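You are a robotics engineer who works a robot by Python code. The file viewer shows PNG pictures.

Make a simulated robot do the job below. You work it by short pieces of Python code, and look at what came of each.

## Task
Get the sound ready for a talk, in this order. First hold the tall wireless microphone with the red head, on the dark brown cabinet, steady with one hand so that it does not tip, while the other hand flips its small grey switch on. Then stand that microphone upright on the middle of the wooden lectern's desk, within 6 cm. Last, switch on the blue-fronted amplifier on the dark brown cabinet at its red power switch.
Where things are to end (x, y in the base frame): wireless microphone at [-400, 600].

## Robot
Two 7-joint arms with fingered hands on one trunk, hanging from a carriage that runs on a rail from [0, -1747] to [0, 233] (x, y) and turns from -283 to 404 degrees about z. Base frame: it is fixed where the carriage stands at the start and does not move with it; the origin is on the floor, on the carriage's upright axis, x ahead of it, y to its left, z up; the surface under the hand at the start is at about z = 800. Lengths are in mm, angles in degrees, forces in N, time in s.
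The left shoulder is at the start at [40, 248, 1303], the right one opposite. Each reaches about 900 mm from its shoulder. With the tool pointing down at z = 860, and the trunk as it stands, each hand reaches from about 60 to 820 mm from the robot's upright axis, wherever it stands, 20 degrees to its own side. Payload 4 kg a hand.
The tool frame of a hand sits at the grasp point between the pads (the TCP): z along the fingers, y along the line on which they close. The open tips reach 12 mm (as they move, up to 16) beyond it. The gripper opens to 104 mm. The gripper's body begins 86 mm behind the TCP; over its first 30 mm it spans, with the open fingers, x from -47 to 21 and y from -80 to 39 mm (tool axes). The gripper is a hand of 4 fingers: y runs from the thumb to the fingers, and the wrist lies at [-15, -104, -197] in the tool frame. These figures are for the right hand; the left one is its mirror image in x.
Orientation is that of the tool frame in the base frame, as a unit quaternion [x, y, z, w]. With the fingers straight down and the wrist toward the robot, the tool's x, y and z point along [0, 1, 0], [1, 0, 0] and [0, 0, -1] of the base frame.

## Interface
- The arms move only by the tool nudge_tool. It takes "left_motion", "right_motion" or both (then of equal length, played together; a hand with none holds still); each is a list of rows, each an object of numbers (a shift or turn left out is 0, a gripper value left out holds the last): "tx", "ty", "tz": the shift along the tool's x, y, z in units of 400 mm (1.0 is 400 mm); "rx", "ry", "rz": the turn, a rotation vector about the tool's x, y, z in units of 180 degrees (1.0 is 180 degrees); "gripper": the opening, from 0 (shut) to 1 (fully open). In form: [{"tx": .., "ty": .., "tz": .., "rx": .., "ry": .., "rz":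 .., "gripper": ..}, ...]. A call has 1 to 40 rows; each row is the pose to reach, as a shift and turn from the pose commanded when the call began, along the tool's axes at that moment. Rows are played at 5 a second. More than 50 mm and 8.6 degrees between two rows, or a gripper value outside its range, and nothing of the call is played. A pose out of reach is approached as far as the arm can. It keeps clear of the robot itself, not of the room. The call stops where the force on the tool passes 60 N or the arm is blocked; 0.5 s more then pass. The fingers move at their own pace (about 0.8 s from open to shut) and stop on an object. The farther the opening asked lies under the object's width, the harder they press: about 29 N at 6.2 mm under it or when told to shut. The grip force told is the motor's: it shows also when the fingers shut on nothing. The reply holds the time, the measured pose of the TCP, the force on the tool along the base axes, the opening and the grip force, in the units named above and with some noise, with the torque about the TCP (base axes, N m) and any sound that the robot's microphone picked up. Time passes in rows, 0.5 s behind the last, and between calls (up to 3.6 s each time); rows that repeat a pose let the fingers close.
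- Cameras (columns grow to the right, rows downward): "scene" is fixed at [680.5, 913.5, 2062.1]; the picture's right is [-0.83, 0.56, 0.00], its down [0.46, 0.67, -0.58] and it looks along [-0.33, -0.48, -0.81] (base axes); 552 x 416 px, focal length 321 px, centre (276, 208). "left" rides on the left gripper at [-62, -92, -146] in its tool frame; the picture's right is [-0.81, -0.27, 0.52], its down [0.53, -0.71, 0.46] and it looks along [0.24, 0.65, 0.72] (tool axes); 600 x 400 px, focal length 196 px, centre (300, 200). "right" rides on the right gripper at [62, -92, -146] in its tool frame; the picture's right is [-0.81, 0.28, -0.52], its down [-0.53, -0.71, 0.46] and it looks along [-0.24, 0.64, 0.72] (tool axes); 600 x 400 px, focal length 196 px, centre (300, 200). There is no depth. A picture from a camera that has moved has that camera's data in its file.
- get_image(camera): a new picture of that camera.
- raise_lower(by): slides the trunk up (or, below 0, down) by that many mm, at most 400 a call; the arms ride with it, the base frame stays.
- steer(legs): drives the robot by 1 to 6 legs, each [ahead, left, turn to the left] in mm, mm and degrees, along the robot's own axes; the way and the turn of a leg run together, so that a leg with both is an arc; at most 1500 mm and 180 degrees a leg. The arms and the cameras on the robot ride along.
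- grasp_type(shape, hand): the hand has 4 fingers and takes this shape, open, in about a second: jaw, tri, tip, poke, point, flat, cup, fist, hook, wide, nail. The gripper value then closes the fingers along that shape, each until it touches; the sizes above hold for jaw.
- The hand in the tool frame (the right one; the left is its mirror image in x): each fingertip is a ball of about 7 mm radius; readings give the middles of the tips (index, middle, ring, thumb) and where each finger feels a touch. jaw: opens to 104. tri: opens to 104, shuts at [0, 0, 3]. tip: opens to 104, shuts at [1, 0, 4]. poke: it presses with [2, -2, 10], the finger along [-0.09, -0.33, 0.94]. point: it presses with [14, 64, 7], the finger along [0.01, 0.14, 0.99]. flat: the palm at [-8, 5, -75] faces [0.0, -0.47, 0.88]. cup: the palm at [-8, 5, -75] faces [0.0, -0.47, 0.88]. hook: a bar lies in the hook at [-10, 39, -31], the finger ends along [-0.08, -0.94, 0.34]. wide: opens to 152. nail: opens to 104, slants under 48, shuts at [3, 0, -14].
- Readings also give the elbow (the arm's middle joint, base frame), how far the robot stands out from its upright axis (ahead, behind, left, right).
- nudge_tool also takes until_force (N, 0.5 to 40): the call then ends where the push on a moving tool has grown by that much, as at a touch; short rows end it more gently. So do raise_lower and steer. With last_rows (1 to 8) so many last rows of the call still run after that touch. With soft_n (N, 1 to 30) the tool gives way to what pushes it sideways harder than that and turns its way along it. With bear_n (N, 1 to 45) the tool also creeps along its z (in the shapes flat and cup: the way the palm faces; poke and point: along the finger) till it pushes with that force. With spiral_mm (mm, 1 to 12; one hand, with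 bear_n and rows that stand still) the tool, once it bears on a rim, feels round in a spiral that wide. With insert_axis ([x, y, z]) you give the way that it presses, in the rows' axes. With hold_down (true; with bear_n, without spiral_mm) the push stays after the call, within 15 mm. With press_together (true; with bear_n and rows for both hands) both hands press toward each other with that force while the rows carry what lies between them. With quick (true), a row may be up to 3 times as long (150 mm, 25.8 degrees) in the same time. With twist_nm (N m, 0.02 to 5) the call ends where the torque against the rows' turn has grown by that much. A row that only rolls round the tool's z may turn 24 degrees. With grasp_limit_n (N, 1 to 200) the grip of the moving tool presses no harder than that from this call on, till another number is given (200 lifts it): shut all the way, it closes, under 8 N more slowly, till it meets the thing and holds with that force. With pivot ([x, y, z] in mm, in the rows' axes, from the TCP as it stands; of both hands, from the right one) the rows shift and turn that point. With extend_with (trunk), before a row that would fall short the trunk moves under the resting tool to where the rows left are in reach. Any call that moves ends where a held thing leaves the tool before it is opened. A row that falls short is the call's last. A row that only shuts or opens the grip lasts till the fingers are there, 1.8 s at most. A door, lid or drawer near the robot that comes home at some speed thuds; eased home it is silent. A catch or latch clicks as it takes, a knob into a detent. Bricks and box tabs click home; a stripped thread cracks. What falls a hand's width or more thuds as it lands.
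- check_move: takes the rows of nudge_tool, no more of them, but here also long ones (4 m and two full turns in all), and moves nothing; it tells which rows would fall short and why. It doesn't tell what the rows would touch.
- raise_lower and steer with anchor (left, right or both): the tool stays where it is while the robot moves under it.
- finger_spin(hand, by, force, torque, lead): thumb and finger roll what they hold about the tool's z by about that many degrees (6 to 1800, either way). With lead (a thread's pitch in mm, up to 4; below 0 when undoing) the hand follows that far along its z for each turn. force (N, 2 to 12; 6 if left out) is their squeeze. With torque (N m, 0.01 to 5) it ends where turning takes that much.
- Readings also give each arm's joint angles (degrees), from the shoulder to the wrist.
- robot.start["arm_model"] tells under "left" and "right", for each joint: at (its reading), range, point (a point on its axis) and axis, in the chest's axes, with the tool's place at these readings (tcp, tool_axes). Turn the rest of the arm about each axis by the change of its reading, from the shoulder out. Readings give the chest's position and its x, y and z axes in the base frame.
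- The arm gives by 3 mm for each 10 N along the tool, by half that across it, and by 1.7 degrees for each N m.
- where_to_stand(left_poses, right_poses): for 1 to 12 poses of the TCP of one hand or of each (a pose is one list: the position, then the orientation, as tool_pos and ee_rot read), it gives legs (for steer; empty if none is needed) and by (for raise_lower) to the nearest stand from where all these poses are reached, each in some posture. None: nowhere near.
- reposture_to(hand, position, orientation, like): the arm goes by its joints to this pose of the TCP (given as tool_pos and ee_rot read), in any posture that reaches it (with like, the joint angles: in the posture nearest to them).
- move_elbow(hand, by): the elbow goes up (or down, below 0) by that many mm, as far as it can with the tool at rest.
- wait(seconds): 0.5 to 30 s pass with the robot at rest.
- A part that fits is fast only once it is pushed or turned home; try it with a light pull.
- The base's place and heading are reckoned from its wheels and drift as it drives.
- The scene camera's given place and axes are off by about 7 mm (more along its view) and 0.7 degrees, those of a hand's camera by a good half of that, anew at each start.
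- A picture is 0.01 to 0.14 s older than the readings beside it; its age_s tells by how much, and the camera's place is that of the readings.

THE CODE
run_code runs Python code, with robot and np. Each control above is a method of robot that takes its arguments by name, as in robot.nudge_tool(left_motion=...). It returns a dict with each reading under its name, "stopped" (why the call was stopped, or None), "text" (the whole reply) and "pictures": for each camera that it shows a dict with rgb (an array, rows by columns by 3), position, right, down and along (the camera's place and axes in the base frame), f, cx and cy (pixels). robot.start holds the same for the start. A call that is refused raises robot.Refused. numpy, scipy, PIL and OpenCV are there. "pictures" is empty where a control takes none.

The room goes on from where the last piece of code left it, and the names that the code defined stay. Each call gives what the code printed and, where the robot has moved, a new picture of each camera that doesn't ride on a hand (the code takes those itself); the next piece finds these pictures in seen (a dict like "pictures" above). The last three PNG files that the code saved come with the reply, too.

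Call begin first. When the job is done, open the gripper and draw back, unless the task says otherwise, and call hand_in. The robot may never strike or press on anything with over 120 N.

Request:
begin()

```text
The code runs in /workdir/runs/start0.
time_s: 0.0
left_tool_pos: [484.5, 297.7, 1188.4]
left_ee_rot: [0.707, 0.707, 0.0, 0.0]
left_contact_force: [-0.8, 0.6, 0.2]
left_ft_torque: [-0.01, 0.02, 0.01]
left_width: 103.5
left_grasp_force: 0.0
left_shape: jaw
left_fingertips: [[-6.1, 59.2, 3.2], [10.8, 59.2, 4.6], [28.6, 59.3, -0.8], [0.4, -59.8, 2.8]]
left_joint angles: [37.3, 53.7, -13.1, 127.3, 53.6, -102.5, 37.6]
left_elbow: [187.0, 507.1, 1163.7]
right_tool_pos: [637.7, -105.7, 1263.4]
right_ee_rot: [0.707, 0.707, 0.0, 0.001]
right_contact_force: [0.0, 0.8, -0.1]
right_ft_torque: [0.01, 0.0, 0.03]
right_width: 103.5
right_grasp_force: 0.1
right_shape: jaw
right_fingertips: [[6.0, 58.2, 3.0], [-10.9, 59.1, 4.4], [-28.5, 58.8, 0.0], [0.1, -59.0, 2.1]]
right_joint angles: [90.4, 28.5, -66.2, 86.8, -121.8, 92.0, -129.1]
right_elbow: [340.5, -377.0, 1319.6]
trunk travel left (down, up): [-425.0, 338.0]
robot x, y, heading: [2.5, -2.8, 0.2]
stands out: [715.0, 94.0, 589.0, 458.0]
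chest position: [-0.3, -0.9, 1302.4]
chest axes: [[1.0, 0.0, 0.0], [0.0, 1.0, 0.0], [0.0, 0.0, 1.0]]
at 0 s; pictures: scene
```

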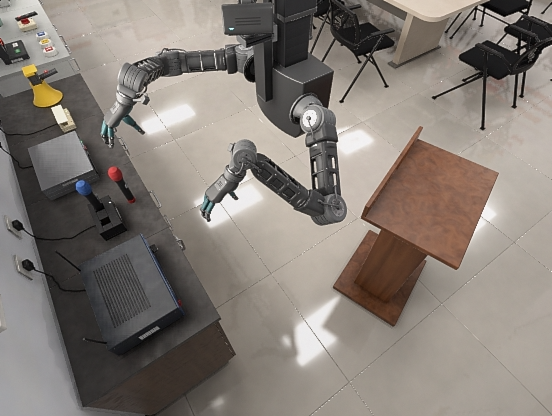

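```python
from PIL import Image
import json
print(robot.start.keys())
print(json.dumps(robot.start["arm_model"],default=lambda x: np.array(x).tolist()))
P={}
for c in ["scene","left","right"]:
    r=robot.get_image(camera=c)
    p=r["pictures"][c]; P[c]=p
    print(c,{k:v for k,v in p.items() if k!='rgb'})
    im=Image.fromarray(p["rgb"]); im=im.resize((im.width*2,im.height*2),Image.LANCZOS); im.save(f"{c}.png")
print(r["text"])
```

```text
dict_keys(['stopped', 'text', 'time_s', 'left_tool_pos', 'left_ee_rot', 'left_contact_force', 'left_ft_torque', 'left_width', 'left_grasp_force', 'left_shape', 'left_fingertips', 'left_joint angles', 'left_elbow', 'right_tool_pos', 'right_ee_rot', 'right_contact_force', 'right_ft_torque', 'right_width', 'right_grasp_force', 'right_shape', 'right_fingertips', 'right_joint angles', 'right_elbow', 'trunk travel left (down, up)', 'robot x, y, heading', 'stands out', 'chest position', 'chest axes', 'pictures', 'arm_model'])
{"left": {"at": [37.31, 53.73, -13.14, 127.3, 53.62, -102.52, 37.57], "range": [[-66.0, 170.0], [-23.0, 147.0], [-147.0, 147.0], [2.0, 144.0], [-164.0, 164.0], [-115.0, 115.0], [-172.0, 172.0]], "point": [[40.0, 176.5, 0.0], [40.0, 248.3, 0.0], [74.9, 326.7, -45.8], [183.6, 505.7, -139.0], [263.7, 456.0, -70.4], [380.1, 313.6, 82.3], [413.3, 313.7, 38.4]], "axis": [[0.0, -1.0, 0.0], [0.7954, 0.0, 0.6061], [-0.3586, -0.8062, 0.4706], [0.2951, -0.5761, -0.7623], [-0.4873, 0.5955, -0.6387], [-0.4867, -0.7925, -0.3675], [-0.6022, -0.0004, 0.7983]], "slides": [false, false, false, false, false, false, false], "tcp": [484.7, 298.7, -114.9], "tool_axes": [[0.0, 1.0, 0.0005], [1.0, 0.0, 0.0005], [0.0005, 0.0005, -1.0]]}, "right": {"at": [90.42, 28.48, -66.16, 86.78, -121.78, 92.01, -129.07], "range": [[-66.0, 170.0], [-23.0, 147.0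], [-147.0, 147.0], [2.0, 144.0], [-164.0, 164.0], [-115.0, 115.0], [-172.0, 172.0]], "point": [[40.0, -176.5, 0.0], [40.0, -248.3, 0.0], [125.6, -294.7, 0.6], [338.5, -378.3, 14.6], [419.0, -307.0, 59.9], [534.2, -121.5, 157.2], [567.2, -121.5, 113.3]], "axis": [[0.0, -1.0, 0.0], [0.0072, 0.0, -1.0], [0.879, -0.4768, 0.0064], [-0.1994, -0.3553, 0.9132], [0.4818, 0.776, 0.4071], [-0.6204, 0.6302, -0.4669], [0.6015, 0.0003, -0.7989]], "slides": [false, false, false, false, false, false, false], "tcp": [638.5, -106.5, -40.1], "tool_axes": [[-0.0002, 1.0, 0.0002], [1.0, 0.0002, -0.0004], [-0.0004, 0.0002, -1.0]]}}
scene {'position': array([ 680.5,  913.5, 2062.1]), 'right': array([-0.8277,  0.5612,  0.    ]), 'down': array([ 0.4558,  0.6722, -0.5834]), 'along': array([-0.3274, -0.4829, -0.8122]), 'f': 320.7, 'cx': 276.0, 'cy': 208.0, 'age_s': 0.048}
left {'position': array([ 391. ,  235. , 1333.7]), 'right': array([-0.2747, -0.81  , -0.518 ]), 'down': array([-0.7133,  0.533 , -0.4553]), 'along': array([ 0.6449,  0.2444, -0.7241]), 'f': 195.9, 'cx': 300.0, 'cy': 200.0, 'age_s': 0.046}
right {'position': array([ 545.1,  -44.2, 1410.2]), 'right': array([ 0.2756, -0.8104,  0.5169]), 'down': array([-0.7133, -0.5329, -0.4552]), 'along': array([ 0.6444, -0.2433, -0.725 ]), 'f': 195.9, 'cx': 300.0, 'cy': 200.0, 'age_s': 0.053}
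taken
at 0 s; pictures: scene.png, left.png, right.png
```

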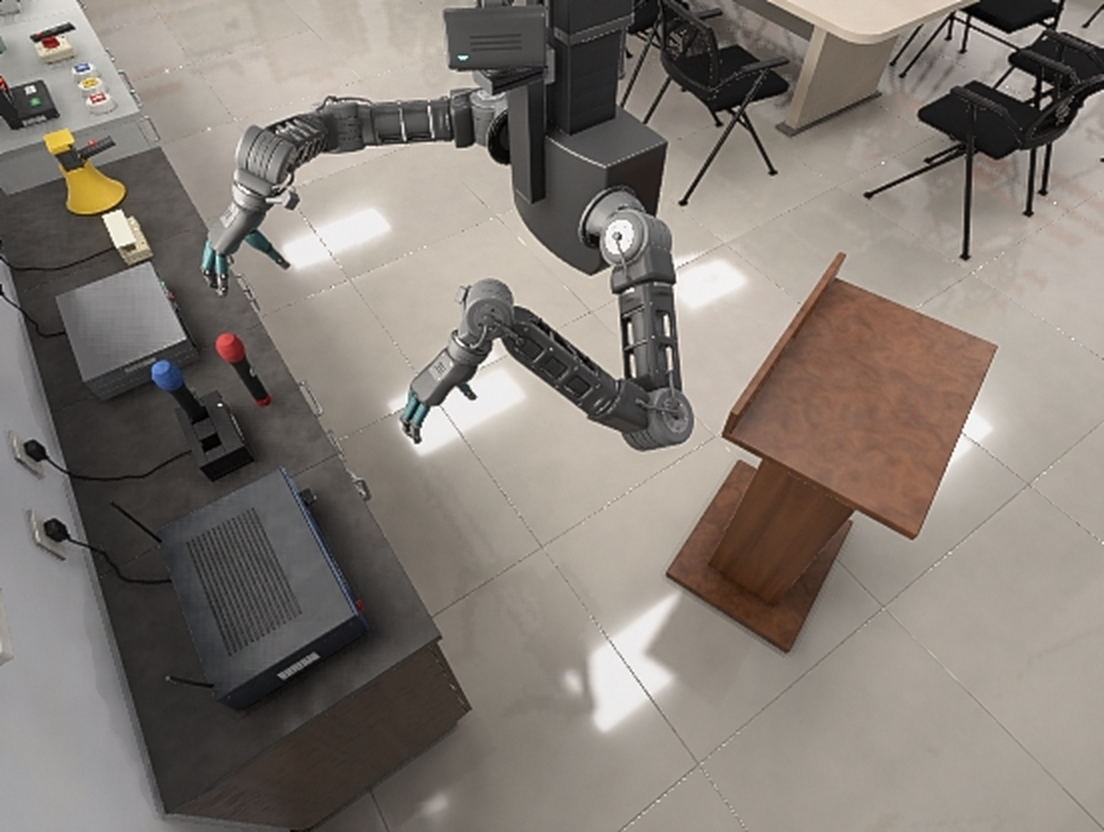

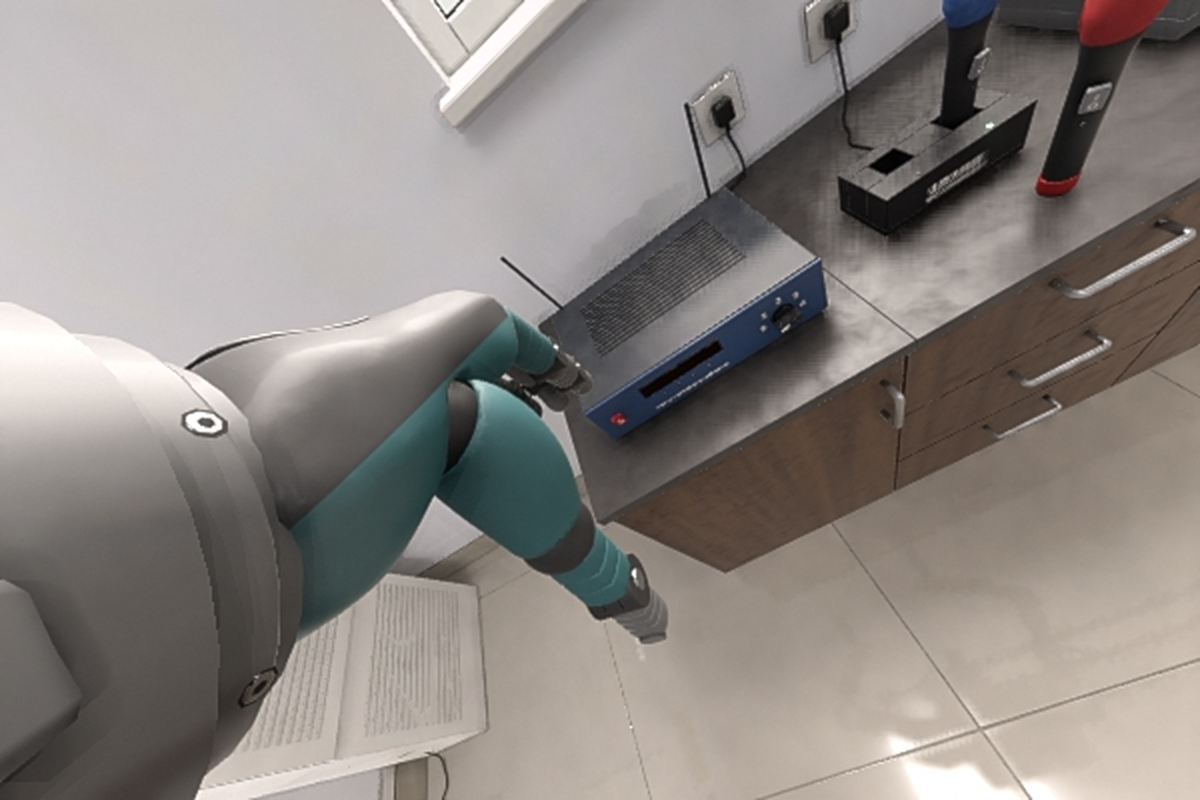

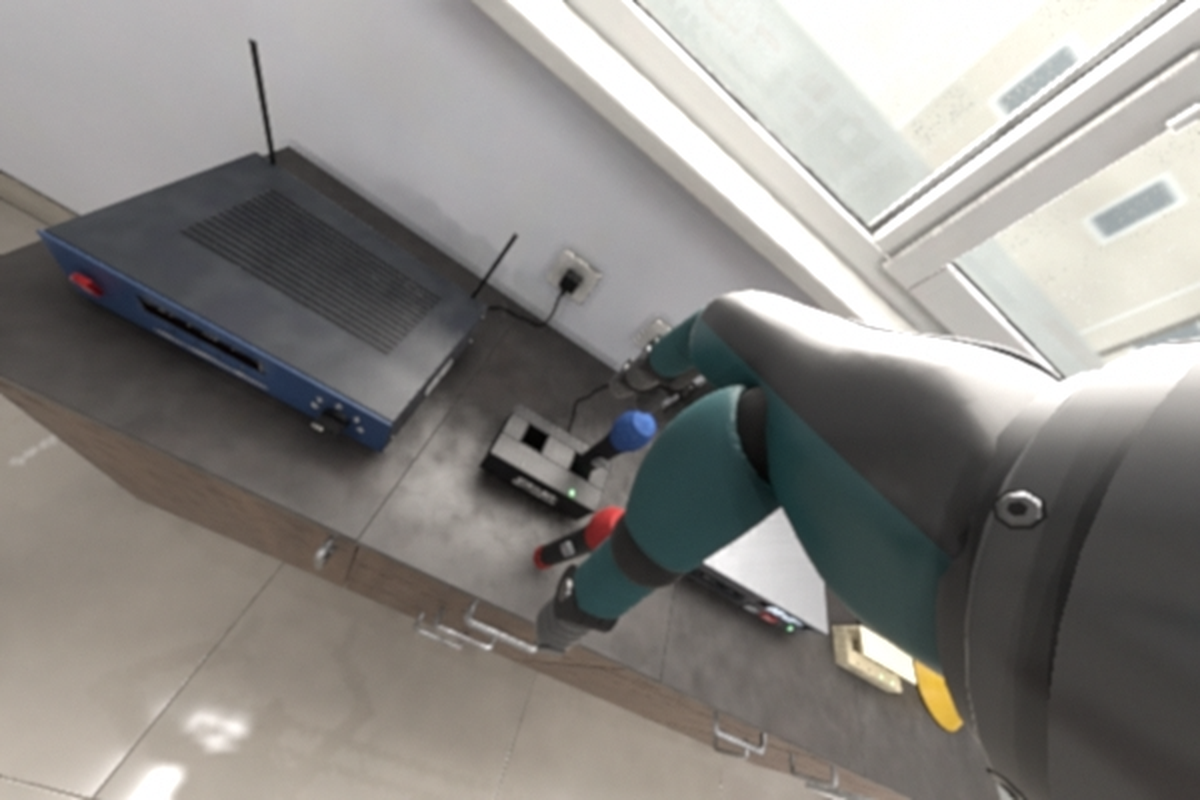

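```python
from scipy.spatial.transform import Rotation as Rot
np.set_printoptions(precision=2,suppress=True,linewidth=150)
def ray(p,u,v):
    d=p['along']+p['right']*(u-p['cx'])/p['f']+p['down']*(v-p['cy'])/p['f']
    return np.array(p['position'],float),d/np.linalg.norm(d)
def onz(p,u,v,z):
    o,d=ray(p,u,v); return o+d*(z-o[2])/d[2]
def onax(p,u,v,ax,val):
    o,d=ray(p,u,v); return o+d*(val-o[ax])/d[ax]
def tri(obs):
    A=np.zeros((3,3));b=np.zeros(3);L=[]
    for p,u,v in obs:
        o,d=ray(p,u,v);M=np.eye(3)-np.outer(d,d);A+=M;b+=M@o;L.append((o,M))
    x=np.linalg.solve(A,b)
    return x,[round(float(np.linalg.norm(M@(x-o))),1) for o,M in L]
def proj(p,X):
    d=np.array(X,float)-p['position'];z=d@p['along']
    return np.array([p['cx']+p['f']*(d@p['right'])/z,p['cy']+p['f']*(d@p['down'])/z])
def crop(p,box,s,name,grid=True):
    from PIL import ImageDraw
    im=Image.fromarray(p['rgb']).crop(box); im=im.resize((int(im.width*s),int(im.height*s)),Image.BICUBIC)
    if grid:
        d=ImageDraw.Draw(im); st=10 if s>=5 else 20
        for u in range((box[0]//st+1)*st,box[2],st):
            d.line([((u-box[0])*s,0),((u-box[0])*s,8)],fill=(255,255,0)); d.text(((u-box[0])*s+2,8),str(u),fill=(255,255,0))
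        for v in range((box[1]//st+1)*st,box[3],st):
            d.line([(0,(v-box[1])*s),(8,(v-box[1])*s)],fill=(255,255,0)); d.text((10,(v-box[1])*s-5),str(v),fill=(255,255,0))
    im.save(name)
S,L,R=P['scene'],P['left'],P['right']
print('mic base',tri([(S,132,201),(L,528,93),(R,270,280)]))
print('mic head',tri([(S,114.5,173.5),(R,303,264)]))
print('mic switch',tri([(L,548,49),(R,284,274)]))
print('amp switch',tri([(S,180,303),(L,309,209.5),(R,42,141.5)]))
print('blue head',tri([(S,83,187),(R,316,215)]))
print('amp corner',tri([(S,142,234),(L,410.5,129),(R,195,213)]))
print('cab corner',tri([(S,220,318),(L,301,262)]))
for uv in [(362,217),(457,269),(498,173),(417,139)]:
    print([onz(S,*uv,z) for z in (900,1000,1100)])
crop(S,(60,140,220,330),6,'a.png');crop(L,(440,0,600,130),7,'b.png');crop(S,(320,110,520,340),5,'c.png')
```

```text
mic base (array([ 733.01, -244.86,  818.87]), [5.3, 5.7, 2.2])
mic head (array([ 732.91, -237.33, 1028.13]), [4.6, 4.6])
mic switch (array([ 728.02, -239.99,  923.78]), [0.4, 0.4])
amp switch (array([749.07, 370.91, 875.87]), [2.3, 3.6, 4.3])
blue head (array([ 865.55, -228.09, 1037.53]), [2.3, 2.3])
amp corner (array([757.01,  32.59, 917.89]), [3.1, 3.9, 3.4])
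cab corner (array([645.55, 480.85, 807.8 ]), [2.5, 2.5])
[array([-72.05, 473.75, 900.  ]), array([  -7.3 ,  511.59, 1000.  ]), array([  57.46,  549.43, 1100.  ])]
[array([-210.55,  865.28,  900.  ]), array([-133.88,  869.43, 1000.  ]), array([ -57.2 ,  873.58, 1100.  ])]
[array([-794.55,  653.02,  900.  ]), array([-667.62,  675.44, 1000.  ]), array([-540.69,  697.85, 1100.  ])]
[array([-655.4 ,  269.07,  900.  ]), array([-540.44,  324.53, 1000.  ]), array([-425.49,  379.98, 1100.  ])]
at 0 s; pictures: a.png, b.png, c.png
```

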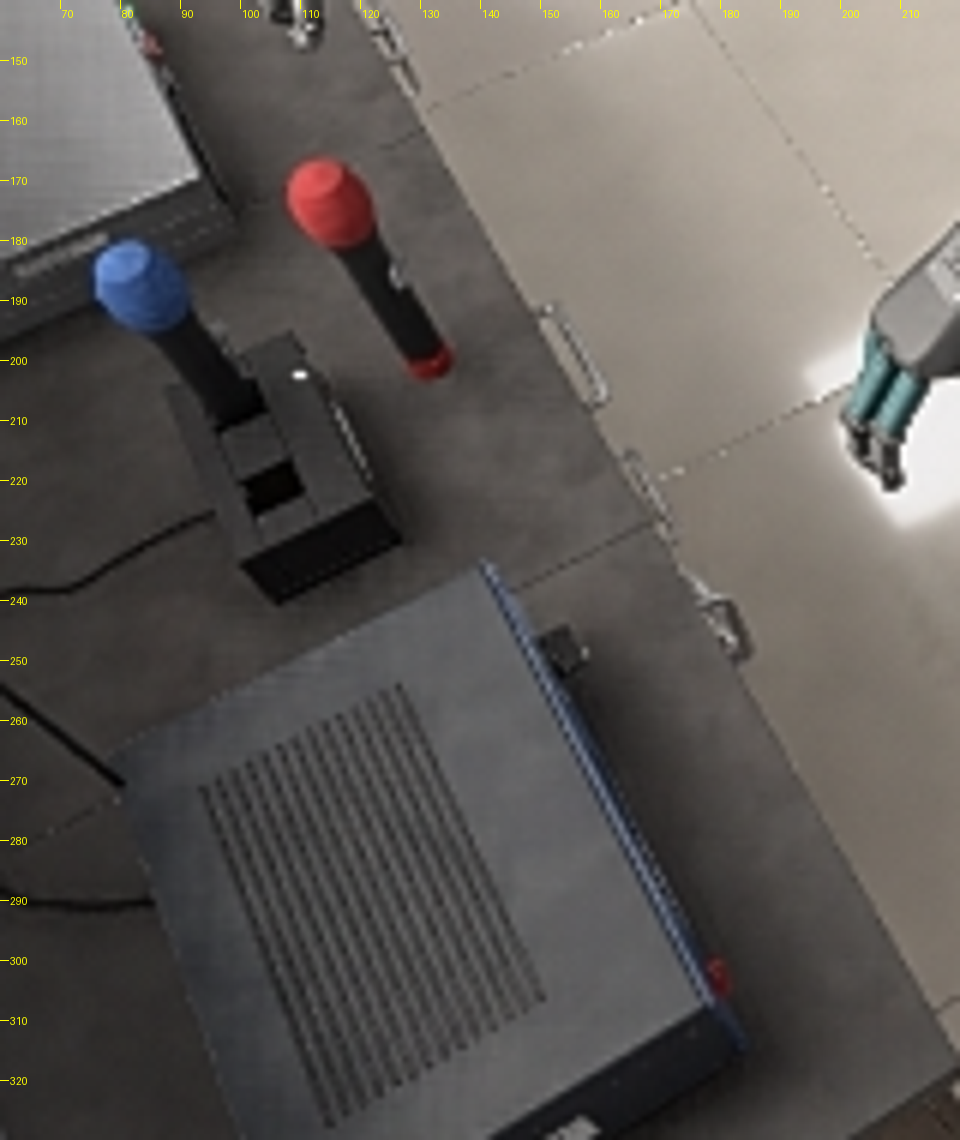

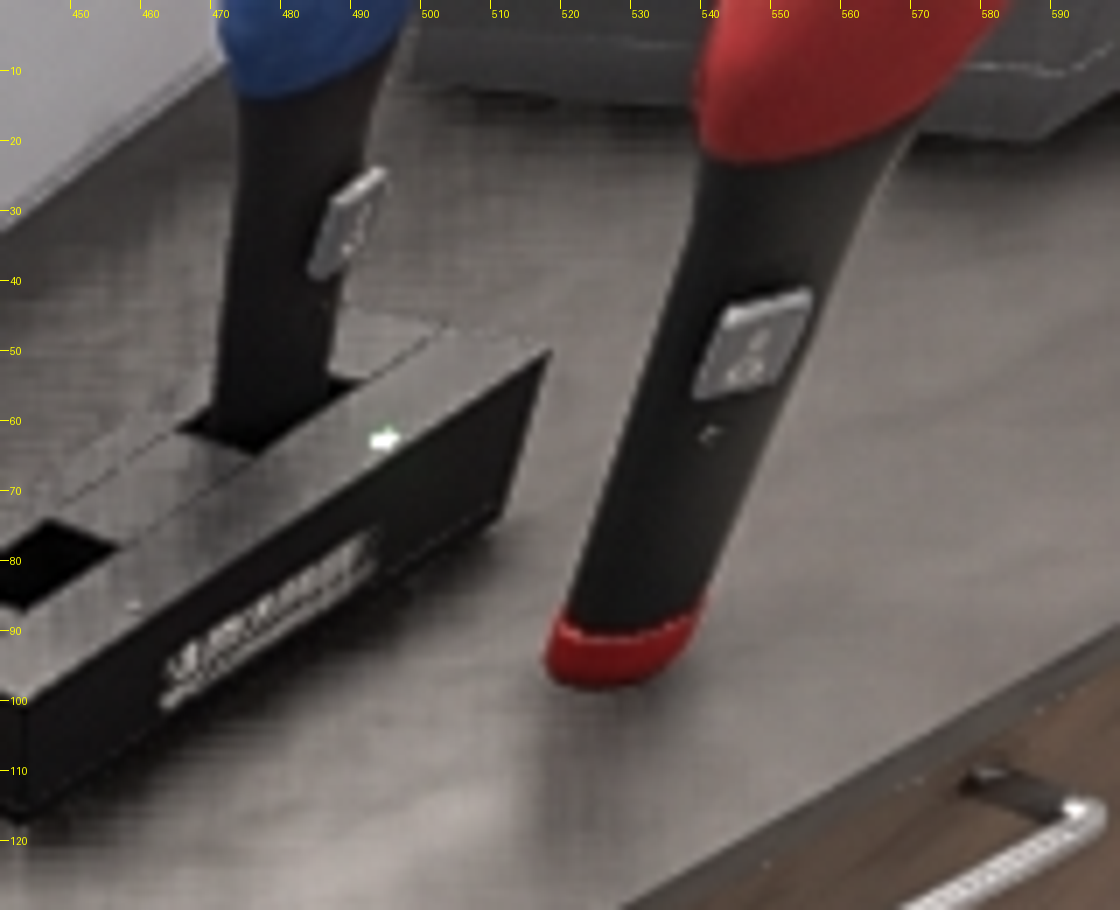

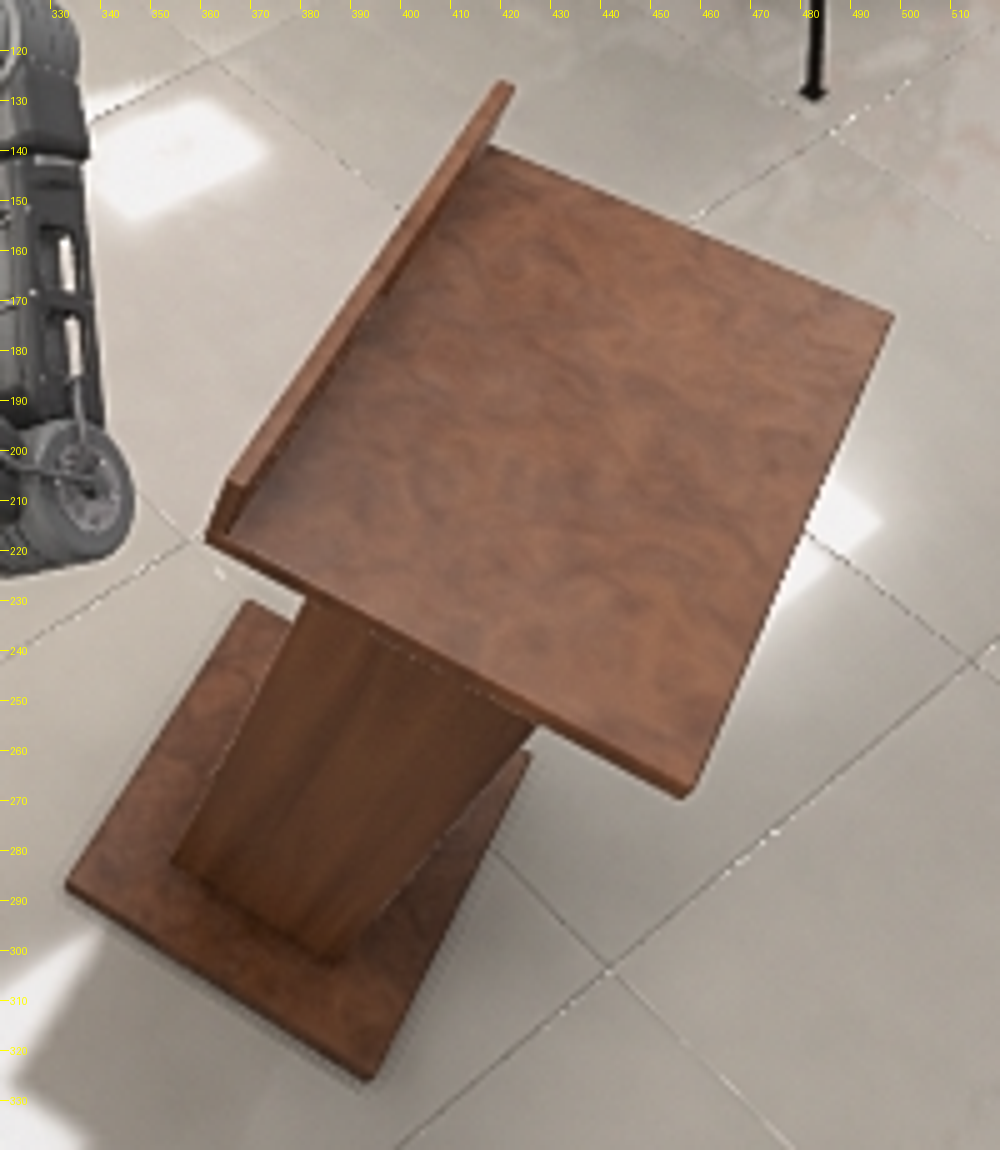

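```python
from scipy.optimize import least_squares
AM=robot.start['arm_model']
def fk(h,q,chest=None):
    m=AM[h];Rm=np.eye(3);t=np.zeros(3);pts=[]
    for i in range(7):
        a=np.array(m['axis'][i]);a=a/np.linalg.norm(a);p=np.array(m['point'][i])
        pts.append(Rm@p+t)
        Ri=Rot.from_rotvec(a*np.radians(q[i]-m['at'][i])).as_matrix()
        t=Rm@(p-Ri@p)+t;Rm=Rm@Ri
    pos=Rm@np.array(m['tcp'])+t;Rt=Rm@np.array(m['tool_axes']).T
    pts=np.array(pts)
    if chest is not None:
        c,Rc=chest;pos=Rc@pos+c;Rt=Rc@Rt;pts=pts@Rc.T+c
    return pos,Rt,pts
def mkchest(y,hd,z): return np.array([0,y,z],float),Rot.from_euler('z',hd,degrees=True).as_matrix()
def ik(h,pos,Rt,chest,q0,w=0.02):
    rg=np.array(AM[h]['range']);mid=rg.mean(1);half=(rg[:,1]-rg[:,0])/2
    def f(q):
        p,Rr,_=fk(h,q,chest)
        return np.r_[(p-pos),Rot.from_matrix(Rr@Rt.T).as_rotvec()*300,w*30*((q-mid)/half)**3]
    s=least_squares(f,np.clip(q0,rg[:,0]+1,rg[:,1]-1),bounds=(rg[:,0],rg[:,1]),max_nfev=80)
    e=np.linalg.norm(s.fun[:6]);mg=np.min(np.minimum(s.x-rg[:,0],rg[:,1]-s.x))
    return s.x,e,mg
def iks(h,pos,Rt,chest,n=10):
    rg=np.array(AM[h]['range']);out=[];rs=np.random.RandomState(0)
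    for k in range(n):
        q,e,mg=ik(h,pos,Rt,chest,rs.uniform(rg[:,0],rg[:,1])*0.7)
        if e<2 and not any(np.abs(q-o[0]).max()<15 for o in out): out.append((q,mg,fk(h,q,chest)[2][3]))
    return sorted(out,key=lambda o:-o[1])
ST={'r':robot.start}
def upd(r):
    if 'left_tool_pos' in r: ST['r']=r
    return r
def pose(h):
    r=ST['r'];return np.array(r[h+'_tool_pos'],float),Rot.from_quat(r[h+'_ee_rot']).as_matrix()
def curchest():
    r=ST['r'];return np.array(r['chest position'],float),np.array(r['chest axes'],float).T
def show(r=None,hs=('left','right')):
    r=r or ST['r']
    print('t',r.get('time_s'),'stopped:',r['stopped'],'base',r.get('robot x, y, heading'),'chest',r.get('chest position'))
    for h in hs:
        print(' ',h,r[h+'_tool_pos'],r[h+'_ee_rot'],'F',r[h+'_contact_force'],'T',r[h+'_ft_torque'],'w',r[h+'_width'],'g',r[h+'_grasp_force'],'q',r[h+'_joint angles'],'elb',r[h+'_elbow'])
    for l in r['text'].split('\n'):
        k=l.split(':')[0]
        if k not in robot.start: print('  >',l)
def rows_to(h,pos,Rt=None,step=40,astep=7,grip=None,n=None):
    p0,R0=pose(h)
    if Rt is None: Rt=R0
    d=R0.T@(np.array(pos,float)-p0);rv=Rot.from_matrix(R0.T@Rt).as_rotvec()
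    if n is None: n=max(1,int(np.ceil(max(np.linalg.norm(d)/step,np.degrees(np.linalg.norm(rv))/astep))))
    rows=[]
    for i in range(1,n+1):
        s=i/n;row=dict(zip(['tx','ty','tz'],map(float,d*s/400)));row.update(zip(['rx','ry','rz'],map(float,rv*s/np.pi)))
        if grip is not None: row['gripper']=grip
        rows.append(row)
    return rows
def go(h,pos,Rt=None,step=40,astep=7,grip=None,n=None,quiet=False,**kw):
    r=upd(robot.nudge_tool(**{h+'_motion':rows_to(h,pos,Rt,step,astep,grip,n)},**kw))
    if not quiet: show(r,(h,))
    return r
def chk(h,pos,Rt=None,**k):
    r=robot.check_move(**{h+'_motion':rows_to(h,pos,Rt,**k)});print(r['text'])
def snap(c,name=None,s=2):
    p=robot.get_image(camera=c)['pictures'][c]
    if name:
        im=Image.fromarray(p['rgb']);im.resize((int(im.width*s),int(im.height*s)),Image.LANCZOS).save(name)
    return p
def ori(h,az,pitch=0,roll=0):
    # tool z at azimuth az, pitched down by pitch; roll 0 = index on top (thumb inward); roll about tool z
    a,b=np.radians([az,pitch]);z=np.array([np.cos(a)*np.cos(b),np.sin(a)*np.cos(b),-np.sin(b)])
    y=np.array([np.sin(a),-np.cos(a),0])*(1 if h=='right' else -1)
    return np.c_[np.cross(y,z),y,z]@Rot.from_euler('z',roll,degrees=True).as_matrix()
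for h in ('left','right'): print(fk(h,robot.start[h+'_joint angles'],curchest())[0])
print('base',[onz(S,*uv,25) for uv in [(333,286),(394,324),(426,260.5),(370,230)]])
for z in (850,900,950,1000):
    c=[onz(S,*uv,z) for uv in [(361.5,216.5),(458,267.5),(498.5,173),(414,138)]]
    print(z,np.mean(c,0),[round(np.linalg.norm(c[i]-c[(i+1)%4])) for i in range(4)],c)
print('grey box',tri([(S,93,169.5),(R,348,281)]), onz(S,99,176,810))
for y0,z0 in [(-250,1303),(-250,1200),(-350,1200)]:
  for az in (55,75):
    print('right',y0,z0,az)
    for o in iks('right',np.array([733,-243,965.]),ori('right',az),mkchest(y0,0,z0),6): print('   ',o)
```

```text
[ 484.55  297.72 1187.69]
[ 638.21 -107.58 1261.86]
base [array([-95.94, 444.49,  25.  ]), array([-249.4 ,  847.27,   25.  ]), array([-755.63,  665.81,   25.  ]), array([-607.27,  262.62,   25.  ])]
850 [-481.95  545.63  850.  ] [437, 640, 444, 642] [array([-104.45,  451.51,  850.  ]), array([-257.85,  861.22,  850.  ]), array([-860.11,  643.23,  850.  ]), array([-705.39,  226.56,  850.  ])]
900 [-434.   560.8  900. ] [419, 614, 426, 615] [array([-72.07, 470.56, 900.  ]), array([-219.14,  863.38,  900.  ]), array([-796.56,  654.38,  900.  ]), array([-648.22,  254.9 ,  900.  ])]
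950 [-386.05  575.98  950.  ] [401, 588, 408, 589] [array([-39.69, 489.62, 950.  ]), array([-180.44,  865.53,  950.  ]), array([-733.  ,  665.53,  950.  ]), array([-591.05,  283.23,  950.  ])]
1000 [-338.09  591.15 1000.  ] [383, 561, 389, 562] [array([  -7.31,  508.68, 1000.  ]), array([-141.73,  867.69, 1000.  ]), array([-669.45,  676.68, 1000.  ]), array([-533.88,  311.57, 1000.  ])]
grey box (array([ 823.04, -485.48,  886.75]), [0.5, 0.5]) [ 819.9  -514.17  810.  ]
right -250 1303 55
    (array([  52.46,   14.77,  -85.96,   55.74,  -66.29,  -36.42, -135.84]), np.float64(36.160742294028125), array([ 296.27, -551.37, 1108.78]))
    (array([ 35.73,   8.09, -50.06,  55.73,  85.62,  20.26,  38.37]), np.float64(31.086732879314262), array([ 245.52, -520.61, 1051.05]))
    (array([  32.59,    5.07,  -41.84,   55.74, -104.39,  -16.28, -139.52]), np.float64(28.072023267846753), array([ 234.31, -506.56, 1041.49]))
    (array([ 31.  ,   3.14, -37.25,  55.72,  68.4 ,  14.09,  43.19]), np.float64(26.14134319273383), array([ 228.31, -497.51, 1037.01]))
right -250 1303 75
    (array([  58.7 ,   13.94,  -94.76,   42.48, -112.2 ,  -30.59,  -82.19]), np.float64(36.94249635431832), array([ 314.05, -546.73, 1133.38]))
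    (array([ 52.45,  13.56, -78.26,  42.44,  46.93,  25.85, 104.24]), np.float64(36.55647598417228), array([ 299.47, -545.09, 1111.42]))
    (array([ 34.98,  -4.34, -10.86,  42.47, 115.4 , -29.72, -25.65]), np.float64(18.66374171354507), array([ 249.91, -467.99, 1055.55]))
right -250 1200 55
    (array([ 40.48,  16.44, -53.79,  74.75, 131.95,  24.24,  -1.47]), np.float64(32.05256547449511), array([ 260.37, -566.32,  969.73]))
    (array([  73.32,   22.24, -105.63,   74.74,  -37.7 ,  -45.08, -143.64]), np.float64(28.364479723901468), array([ 336.05, -593.65, 1102.65]))
    (array([ 25.56,  -3.23, -20.83,  74.72, -12.44, -10.27, 108.32]), np.float64(19.77401769973285), array([ 205.36, -469.13,  920.68]))
    (array([  22.85,  -13.77,   -7.73,   74.74, -152.92,   11.72, -126.15]), np.float64(9.233843414381441), array([ 190.01, -417.07,  922.31]))
right -250 1200 75
    (array([  61.34,   24.99,  -83.13,   65.13,  -98.59,  -16.07, -102.5 ]), np.float64(47.988185095685935), array([ 311.12, -607.69, 1055.98]))
    (array([ 54.14,  23.42, -70.15,  65.12,  62.8 ,  10.11,  85.96]), np.float64(46.42137385931488), array([ 296.71, -600.73, 1027.31]))
    (array([ 35.87,   8.51, -29.86,  65.13,  99.08, -15.83,  14.82]), np.float64(31.505781967129984), array([ 250.89, -531.16,  953.71]))
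    (array([  35.13,    7.17,  -27.48,   65.11,  -83.87,   17.24, -164.55]), np.float64(7.445650555859999), array([ 248.54, -524.72,  950.95]))
right -350 1200 55
    (array([  73.23,    6.64, -107.06,   62.81,  -31.35,  -47.48, -146.28]), np.float64(25.72316835131207), array([ 349.23, -606.62, 1097.4 ]))
    (array([ 42.83,   1.51, -54.22,  62.81, 124.77,  27.18,  -0.59]), np.float64(24.510495180128718), array([ 274.11, -581.92,  973.86]))
    (array([ 29.4 , -16.01, -20.76,  62.8 , -55.56,  -9.52, 142.24]), np.float64(6.990887774919596), array([ 216.63, -498.35,  945.  ]))
right -350 1200 75
    (array([  57.27,   10.21,  -74.31,   55.91,  -91.33,  -12.4 , -119.81]), np.float64(33.20705400496596), array([ 317.51, -626.66, 1031.48]))
    (array([ 51.09,   7.72, -61.51,  55.9 ,  69.66,   6.4 ,  67.18]), np.float64(30.722648114788385), array([ 302.2 , -615.13, 1007.17]))
    (array([ 40.95,  -1.11, -36.52,  55.91, 103.76,  -7.85,   8.54]), np.float64(21.893634887721), array([ 271.01, -573.75,  971.43]))
at 0 s; pictures: none, as the robot has not moved
```

```python
r=upd(robot.steer(legs=[[0,-280,0]]));show(r)
L1=snap('left','a.png');R1=snap('right','b.png')
```

```text
t 2.3 stopped: None base [-0.5, -280.7, -0.0] chest [-0.1, -280.0, 1303.4]
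  left [485.3, 17.6, 1187.7] [0.707, 0.707, 0.0, 0.0] F [0.7, -0.7, -0.3] T [0.01, -0.01, 0.04] w 103.5 g 0.0 q [37.3, 53.7, -13.1, 127.3, 53.6, -102.5, 37.6] elb [182.9, 225.8, 1163.1]
  right [637.9, -386.8, 1263.8] [0.707, 0.707, 0.0, 0.001] F [1.1, 0.8, 0.4] T [0.0, 0.0, 0.01] w 103.5 g 0.0 q [90.4, 28.5, -66.2, 86.8, -121.8, 92.0, -129.1] elb [337.7, -659.5, 1319.0]
at 2 s; pictures: scene, a.png, b.png
```

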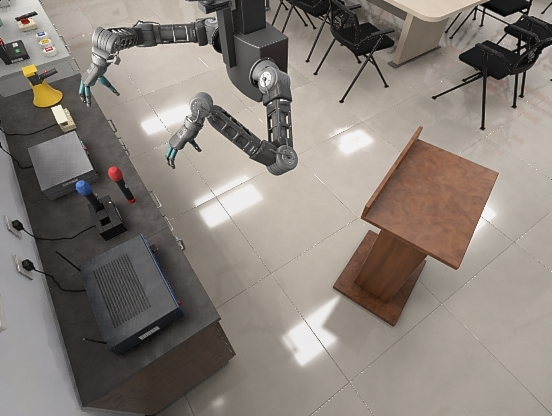

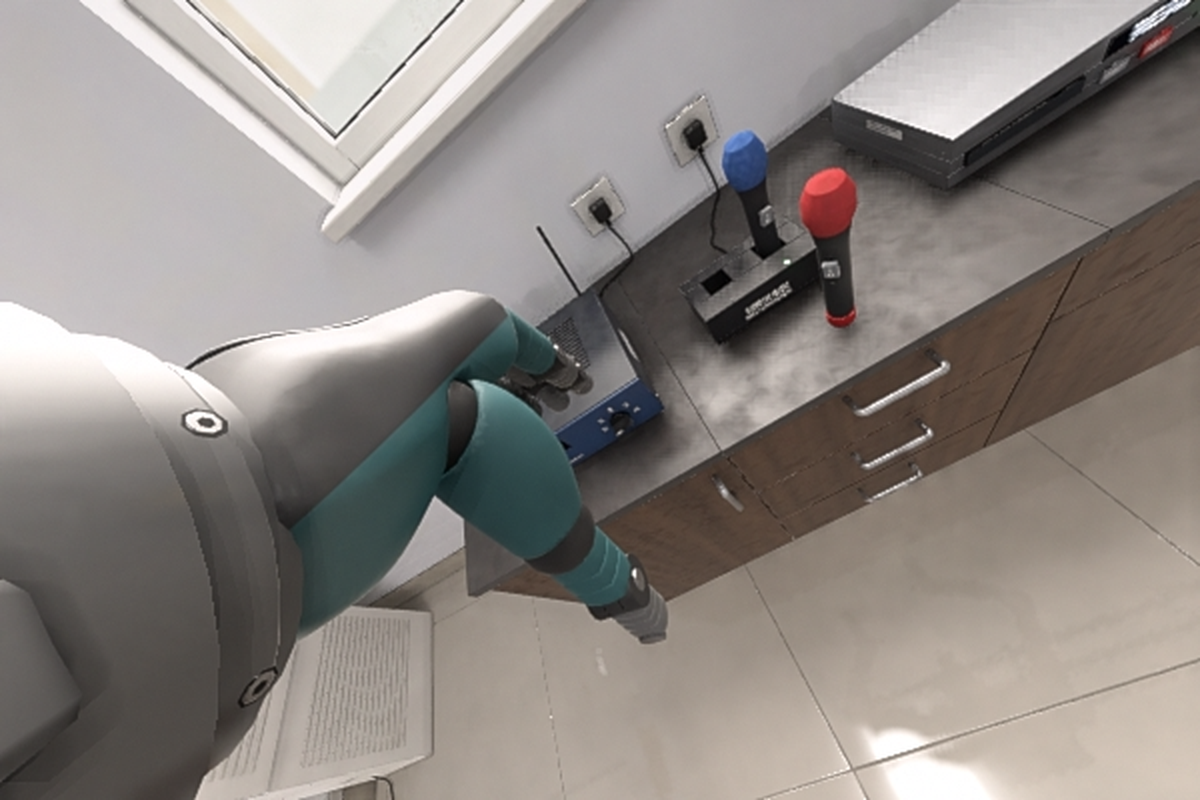

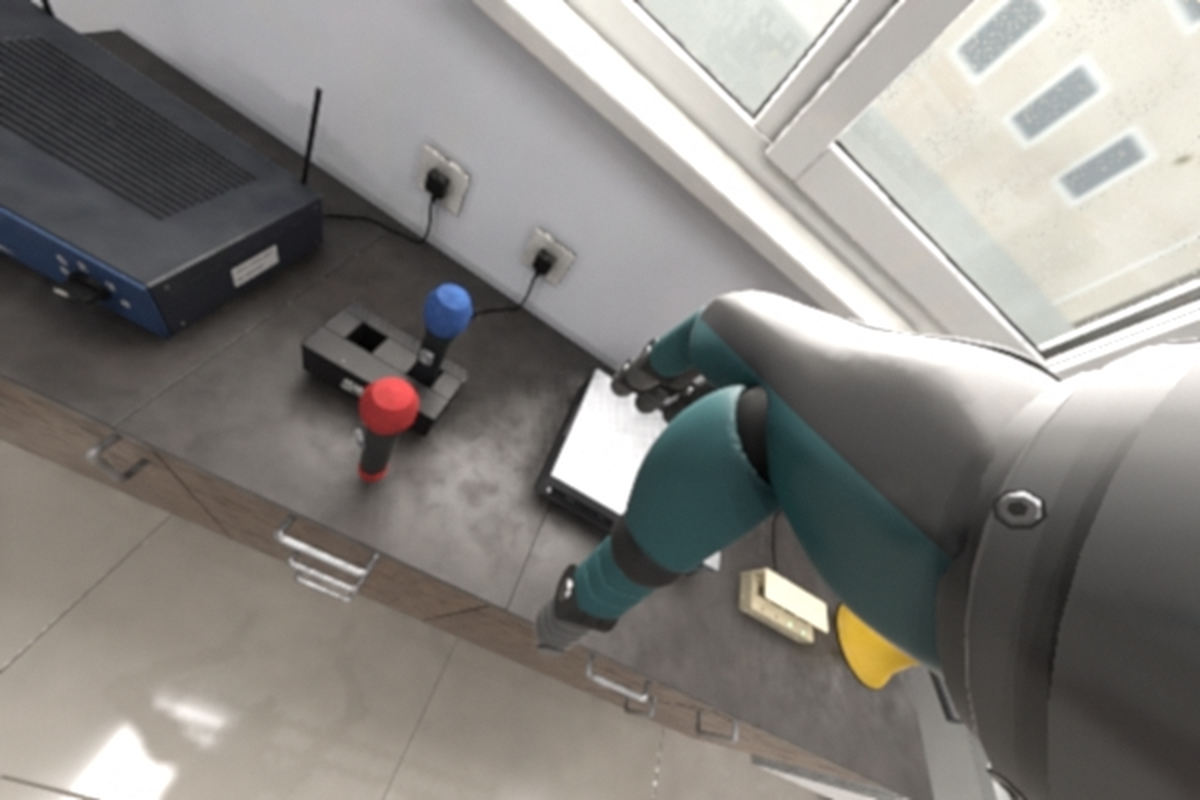

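```python
crop(L1,(385,75,445,170),10,'a.png');crop(R1,(165,180,225,250),12,'b.png')
print('head',tri([(L1,414.5,101),(R1,194.5,203)]))
print('base',tri([(L1,421,159),(R1,186.5,236),(L,528,93)]))
print('sw',tri([(L1,415,135.5),(R1,180,218),(L,548,49)]))
for z0 in (1303,1200):
  for nm,Rt in [('thumb right',ori('left',-30,10)),('palm down',ori('left',-47,30,90)),('roll-90',ori('left',-47,25,-90)),('roll-45',ori('left',-35,20,-45)),('roll+45',ori('left',-35,20,45))]:
    print(z0,nm,'y',Rt[:,1],'finger',Rt@[0.09,-0.33,0.94],'wrist',Rt@[15,-104,-197])
    for o in iks('left',np.array([710,-220,935.]),Rt,mkchest(-280,0,z0),6)[:3]: print('   ',o)
```

```text
head (array([ 739.95, -251.7 , 1005.  ]), [1.1, 1.1])
base (array([ 742.54, -253.93,  799.92]), [2.4, 3.8, 1.9])
sw (array([ 726.45, -235.35,  926.62]), [1.2, 0.9, 1.1])
1303 thumb right y [0.5  0.87 0.  ] finger [ 0.62 -0.74 -0.25] wrist [-222.27    8.24   19.44]
    (array([ 24.87,   5.52, -41.35,  68.  , 115.79,  42.36,  -6.35]), np.float64(28.517897299377562), array([ 197.61,  -20.78, 1017.98]))
    (array([  62.79,   16.21, -107.81,   67.98,  -22.41,  -67.63, -154.69]), np.float64(17.306498269611495), array([ 320.03,   30.66, 1148.44]))
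    (array([ 19.91,  -1.54, -28.99,  67.99, -73.16, -34.89, 169.  ]), np.float64(3.0033026963400857), array([ 175.59,  -55.38, 1007.61]))
1303 palm down y [ 0.34 -0.37  0.87] finger [ 0.51 -0.41 -0.76] wrist [-140.85  173.03    8.43]
    (array([ 43.46,  21.41, -60.6 ,  49.42,   9.95,  36.02,  38.49]), np.float64(44.40967608590856), array([ 265.46,   61.72, 1087.04]))
    (array([ 39.22,  18.59, -49.  ,  49.42,  -6.6 ,  35.89,  46.19]), np.float64(41.594115913592965), array([ 254.75,   49.69, 1071.8 ]))
    (array([  30.09,    0.22,   -3.54,   49.45,  111.73,  -47.57, -111.19]), np.float64(23.21791687207325), array([ 229.23,  -32.4 , 1037.69]))
1303 roll-90 y [-0.29  0.31 -0.91] finger [ 0.61 -0.79 -0.1 ] wrist [-102.76   88.2   177.51]
    (array([  69.32,   23.71,  -86.12,   63.85, -101.58,   49.89,   -7.49]), np.float64(46.71333648403402), array([ 330.21,   70.61, 1195.72]))
    (array([  59.58,   21.66,  -68.23,   63.85, -114.2 ,   58.03,  -10.74]), np.float64(44.661413660535345), array([ 314.89,   61.44, 1154.82]))
    (array([ 40.62,   3.21, -22.77,  63.84,  30.3 , -76.13, 151.81]), np.float64(20.190105827091998), array([ 272.85,  -25.46, 1075.1 ]))
1303 roll-45 y [ 0.21  0.72 -0.66] finger [ 0.6  -0.78 -0.16] wrist [-182.27   24.91  126.52]
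    (array([  75.82,   21.62, -108.22,   76.92,   26.47,  -51.07, -153.22]), np.float64(18.783749206106734), array([ 340.52,   60.58, 1217.15]))
    (array([ 31.92,   8.28, -38.61,  76.91,  -4.16, -59.61, 157.47]), np.float64(14.532867434481375), array([ 231.61,   -4.02, 1040.86]))
    (array([  69.1 ,   23.07,  -98.08,   76.93, -157.31,   53.54,   19.98]), np.float64(6.68902040981726), array([ 328.49,   67.32, 1188.24]))
1303 roll+45 y [0.6  0.44 0.66] finger [ 0.54 -0.59 -0.6 ] wrist [-211.31   71.14  -11.69]
    (array([ 28.85,  14.37, -49.03,  63.77,  82.17,  32.28,  -7.2 ]), np.float64(37.371811521302845), array([ 212.09,   26.27, 1032.4 ]))
    (array([ 23.09,   8.09, -34.97,  63.76,  64.74,  24.78,  -2.53]), np.float64(31.08921099407081), array([ 190.15,   -3.55, 1015.15]))
    (array([ 20.23,   3.24, -26.09,  63.75,  49.03,  20.4 ,   4.88]), np.float64(26.243330451954307), array([ 178.18,  -26.89, 1007.91]))
1200 thumb right y [0.5  0.87 0.  ] finger [ 0.62 -0.74 -0.25] wrist [-222.27    8.24   19.44]
    (array([ 24.7 ,   6.42, -36.54,  84.76, 131.51,  47.33, -29.13]), np.float64(29.421176705706216), array([198.03, -13.67, 915.57]))
    (array([ 20.68,   0.14, -28.65,  84.74, -52.15, -41.99, 144.59]), np.float64(23.140445499938338), array([179.86, -45.7 , 905.99]))
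    (array([  81.84,   19.98, -118.38,   84.74,   -6.33,  -73.75, -155.42]), np.float64(16.577882902199633), array([ 348.91,   53.65, 1140.92]))
1200 palm down y [ 0.34 -0.37  0.87] finger [ 0.51 -0.41 -0.76] wrist [-140.85  173.03    8.43]
    (array([ 49.66,  32.62, -65.36,  70.36,  20.02,  22.2 ,  38.05]), np.float64(55.624135726289865), array([ 268.08,  119.6 , 1023.12]))
    (array([ 42.44,  28.83, -51.87,  70.36,  -6.96,  21.43,  56.15]), np.float64(51.828476026207014), array([253.69, 103.48, 994.43]))
    (array([ 28.48,   7.76, -13.05,  70.38, 105.53, -37.14, -87.84]), np.float64(30.764140689400918), array([220.08,   5.21, 930.91]))
1200 roll-90 y [-0.29  0.31 -0.91] finger [ 0.61 -0.79 -0.1 ] wrist [-102.76   88.2   177.51]
    (array([ 78.75,  27.73, -85.91,  72.27, -97.75,  57.88,  -2.92]), np.float64(50.73374496366053), array([ 336.1 ,   92.05, 1143.34]))
    (array([  69.29,   25.96,  -70.45,   72.27, -108.42,   65.67,   -4.97]), np.float64(48.96433207494843), array([ 328.38,   84.22, 1102.01]))
    (array([ 46.09,   3.98, -21.83,  72.27,  31.76, -88.58, 156.73]), np.float64(15.271853009392231), array([293.54, -20.64, 995.57]))
1200 roll-45 y [ 0.21  0.72 -0.66] finger [ 0.6  -0.78 -0.16] wrist [-182.27   24.91  126.52]
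    (array([ 31.27,  -0.49, -24.95,  87.18,  -7.72, -72.59, 142.4 ]), np.float64(22.510955086412398), array([232.19, -47.49, 937.3 ]))
    (array([  83.08,   26.89, -101.89,   87.2 , -145.1 ,   59.09,   18.56]), np.float64(18.895350197340775), array([ 340.02,   88.1 , 1157.19]))
    (array([  87.91,   25.71, -108.46,   87.19,   37.49,  -56.61, -157.46]), np.float64(14.538350981095249), array([ 344.44,   82.68, 1179.18]))
1200 roll+45 y [0.6  0.44 0.66] finger [ 0.54 -0.59 -0.6 ] wrist [-211.31   71.14  -11.69]
    (array([ 26.24,  16.51, -39.82,  82.8 , 109.84,  25.58, -41.61]), np.float64(39.51141871783362), array([201.19,  41.57, 926.42]))
    (array([ 16.97,  -0.24, -17.89,  82.78, -73.9 ,  -8.51, 119.75]), np.float64(22.75745339443933), array([162.68, -42.57, 898.29]))
    (array([  90.33,   17.78, -138.1 ,   82.78,  -26.38,  -71.13, -172.  ]), np.float64(2.842170943040401e-14), array([ 355.35,   47.7 , 1178.89]))
at 2 s; pictures: a.png, b.png
```

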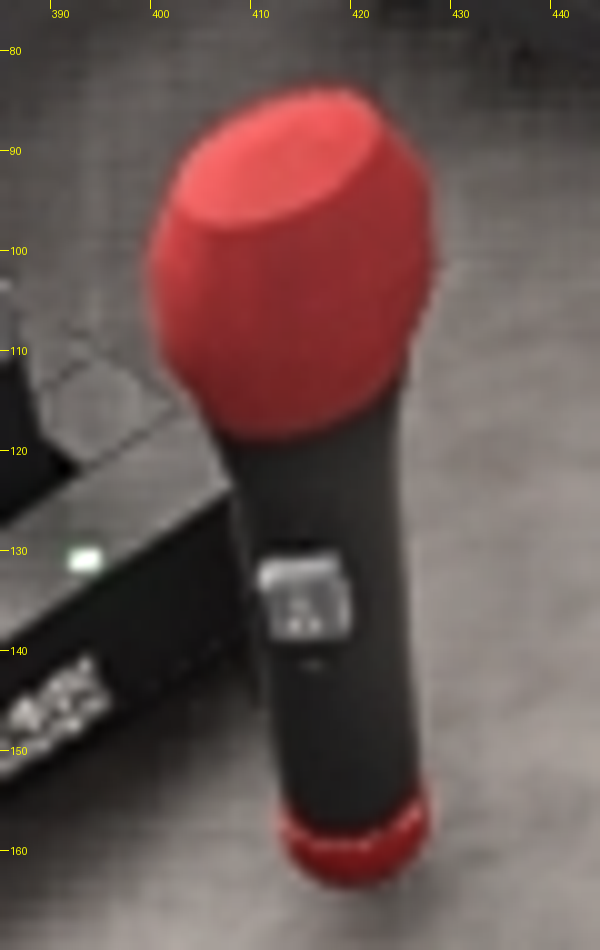

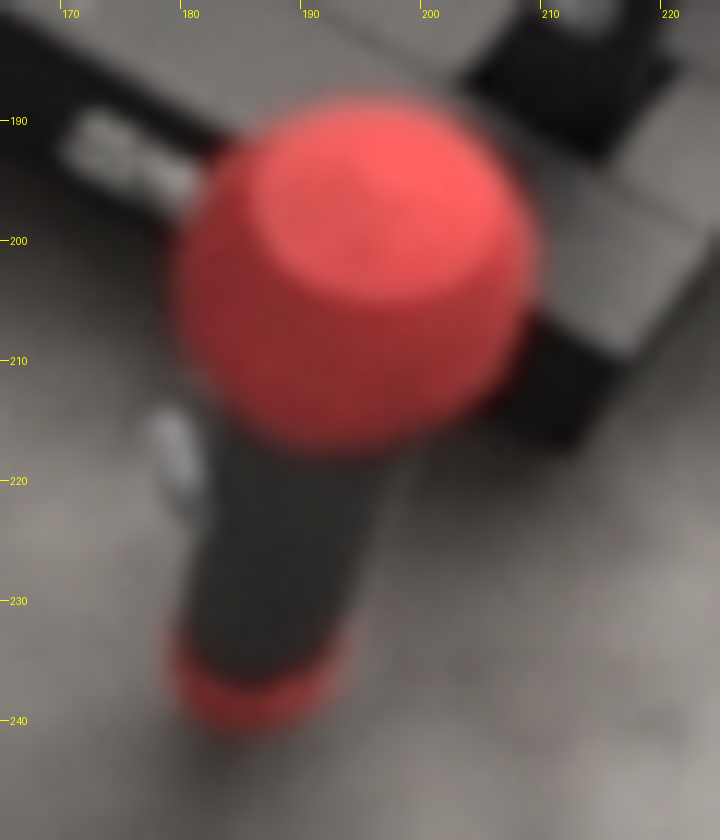

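```python
r=upd(robot.grasp_type(shape='point',hand='left'));print(r['left_fingertips'],r['left_width']);p=snap('left','a.png');s1=snap('scene')
r=upd(robot.grasp_type(shape='poke',hand='left'));print(r['left_fingertips'],r['left_width']);p=snap('left','b.png');s2=snap('scene')
a=Image.fromarray(s1['rgb']).crop((150,90,230,180)).resize((560,630),Image.BICUBIC);b=Image.fromarray(s2['rgb']).crop((150,90,230,180)).resize((560,630),Image.BICUBIC)
Image.fromarray(np.hstack([a,b])).save('c.png')
show(r)
```

```text
[[-13.1, 68.5, -2.6], [9.8, -6.2, -55.7], [25.2, -10.0, -59.2], [-18.3, 33.3, -27.3]] 0.0
[[-1.4, 2.8, 3.9], [9.0, -3.5, -42.3], [25.4, -6.4, -50.0], [-9.4, 1.7, -40.2]] 0.0
t 5.5 stopped: None base [-0.5, -281.2, -0.0] chest [-0.1, -280.4, 1303.4]
  left [485.2, 17.1, 1187.7] [0.707, 0.707, 0.001, 0.001] F [-0.1, 0.7, 0.5] T [-0.01, -0.01, 0.02] w 0.0 g 0.0 q [37.3, 53.7, -13.1, 127.3, 53.6, -102.5, 37.6] elb [186.1, 225.3, 1162.9]
  right [637.9, -387.2, 1263.9] [0.707, 0.707, 0.0, 0.001] F [-0.2, -0.4, 0.2] T [0.01, -0.02, 0.01] w 103.5 g 0.2 q [90.4, 28.5, -66.2, 86.8, -121.8, 92.0, -129.1] elb [338.9, -657.2, 1318.5]
at 5 s; pictures: scene, a.png, b.png, c.png
```

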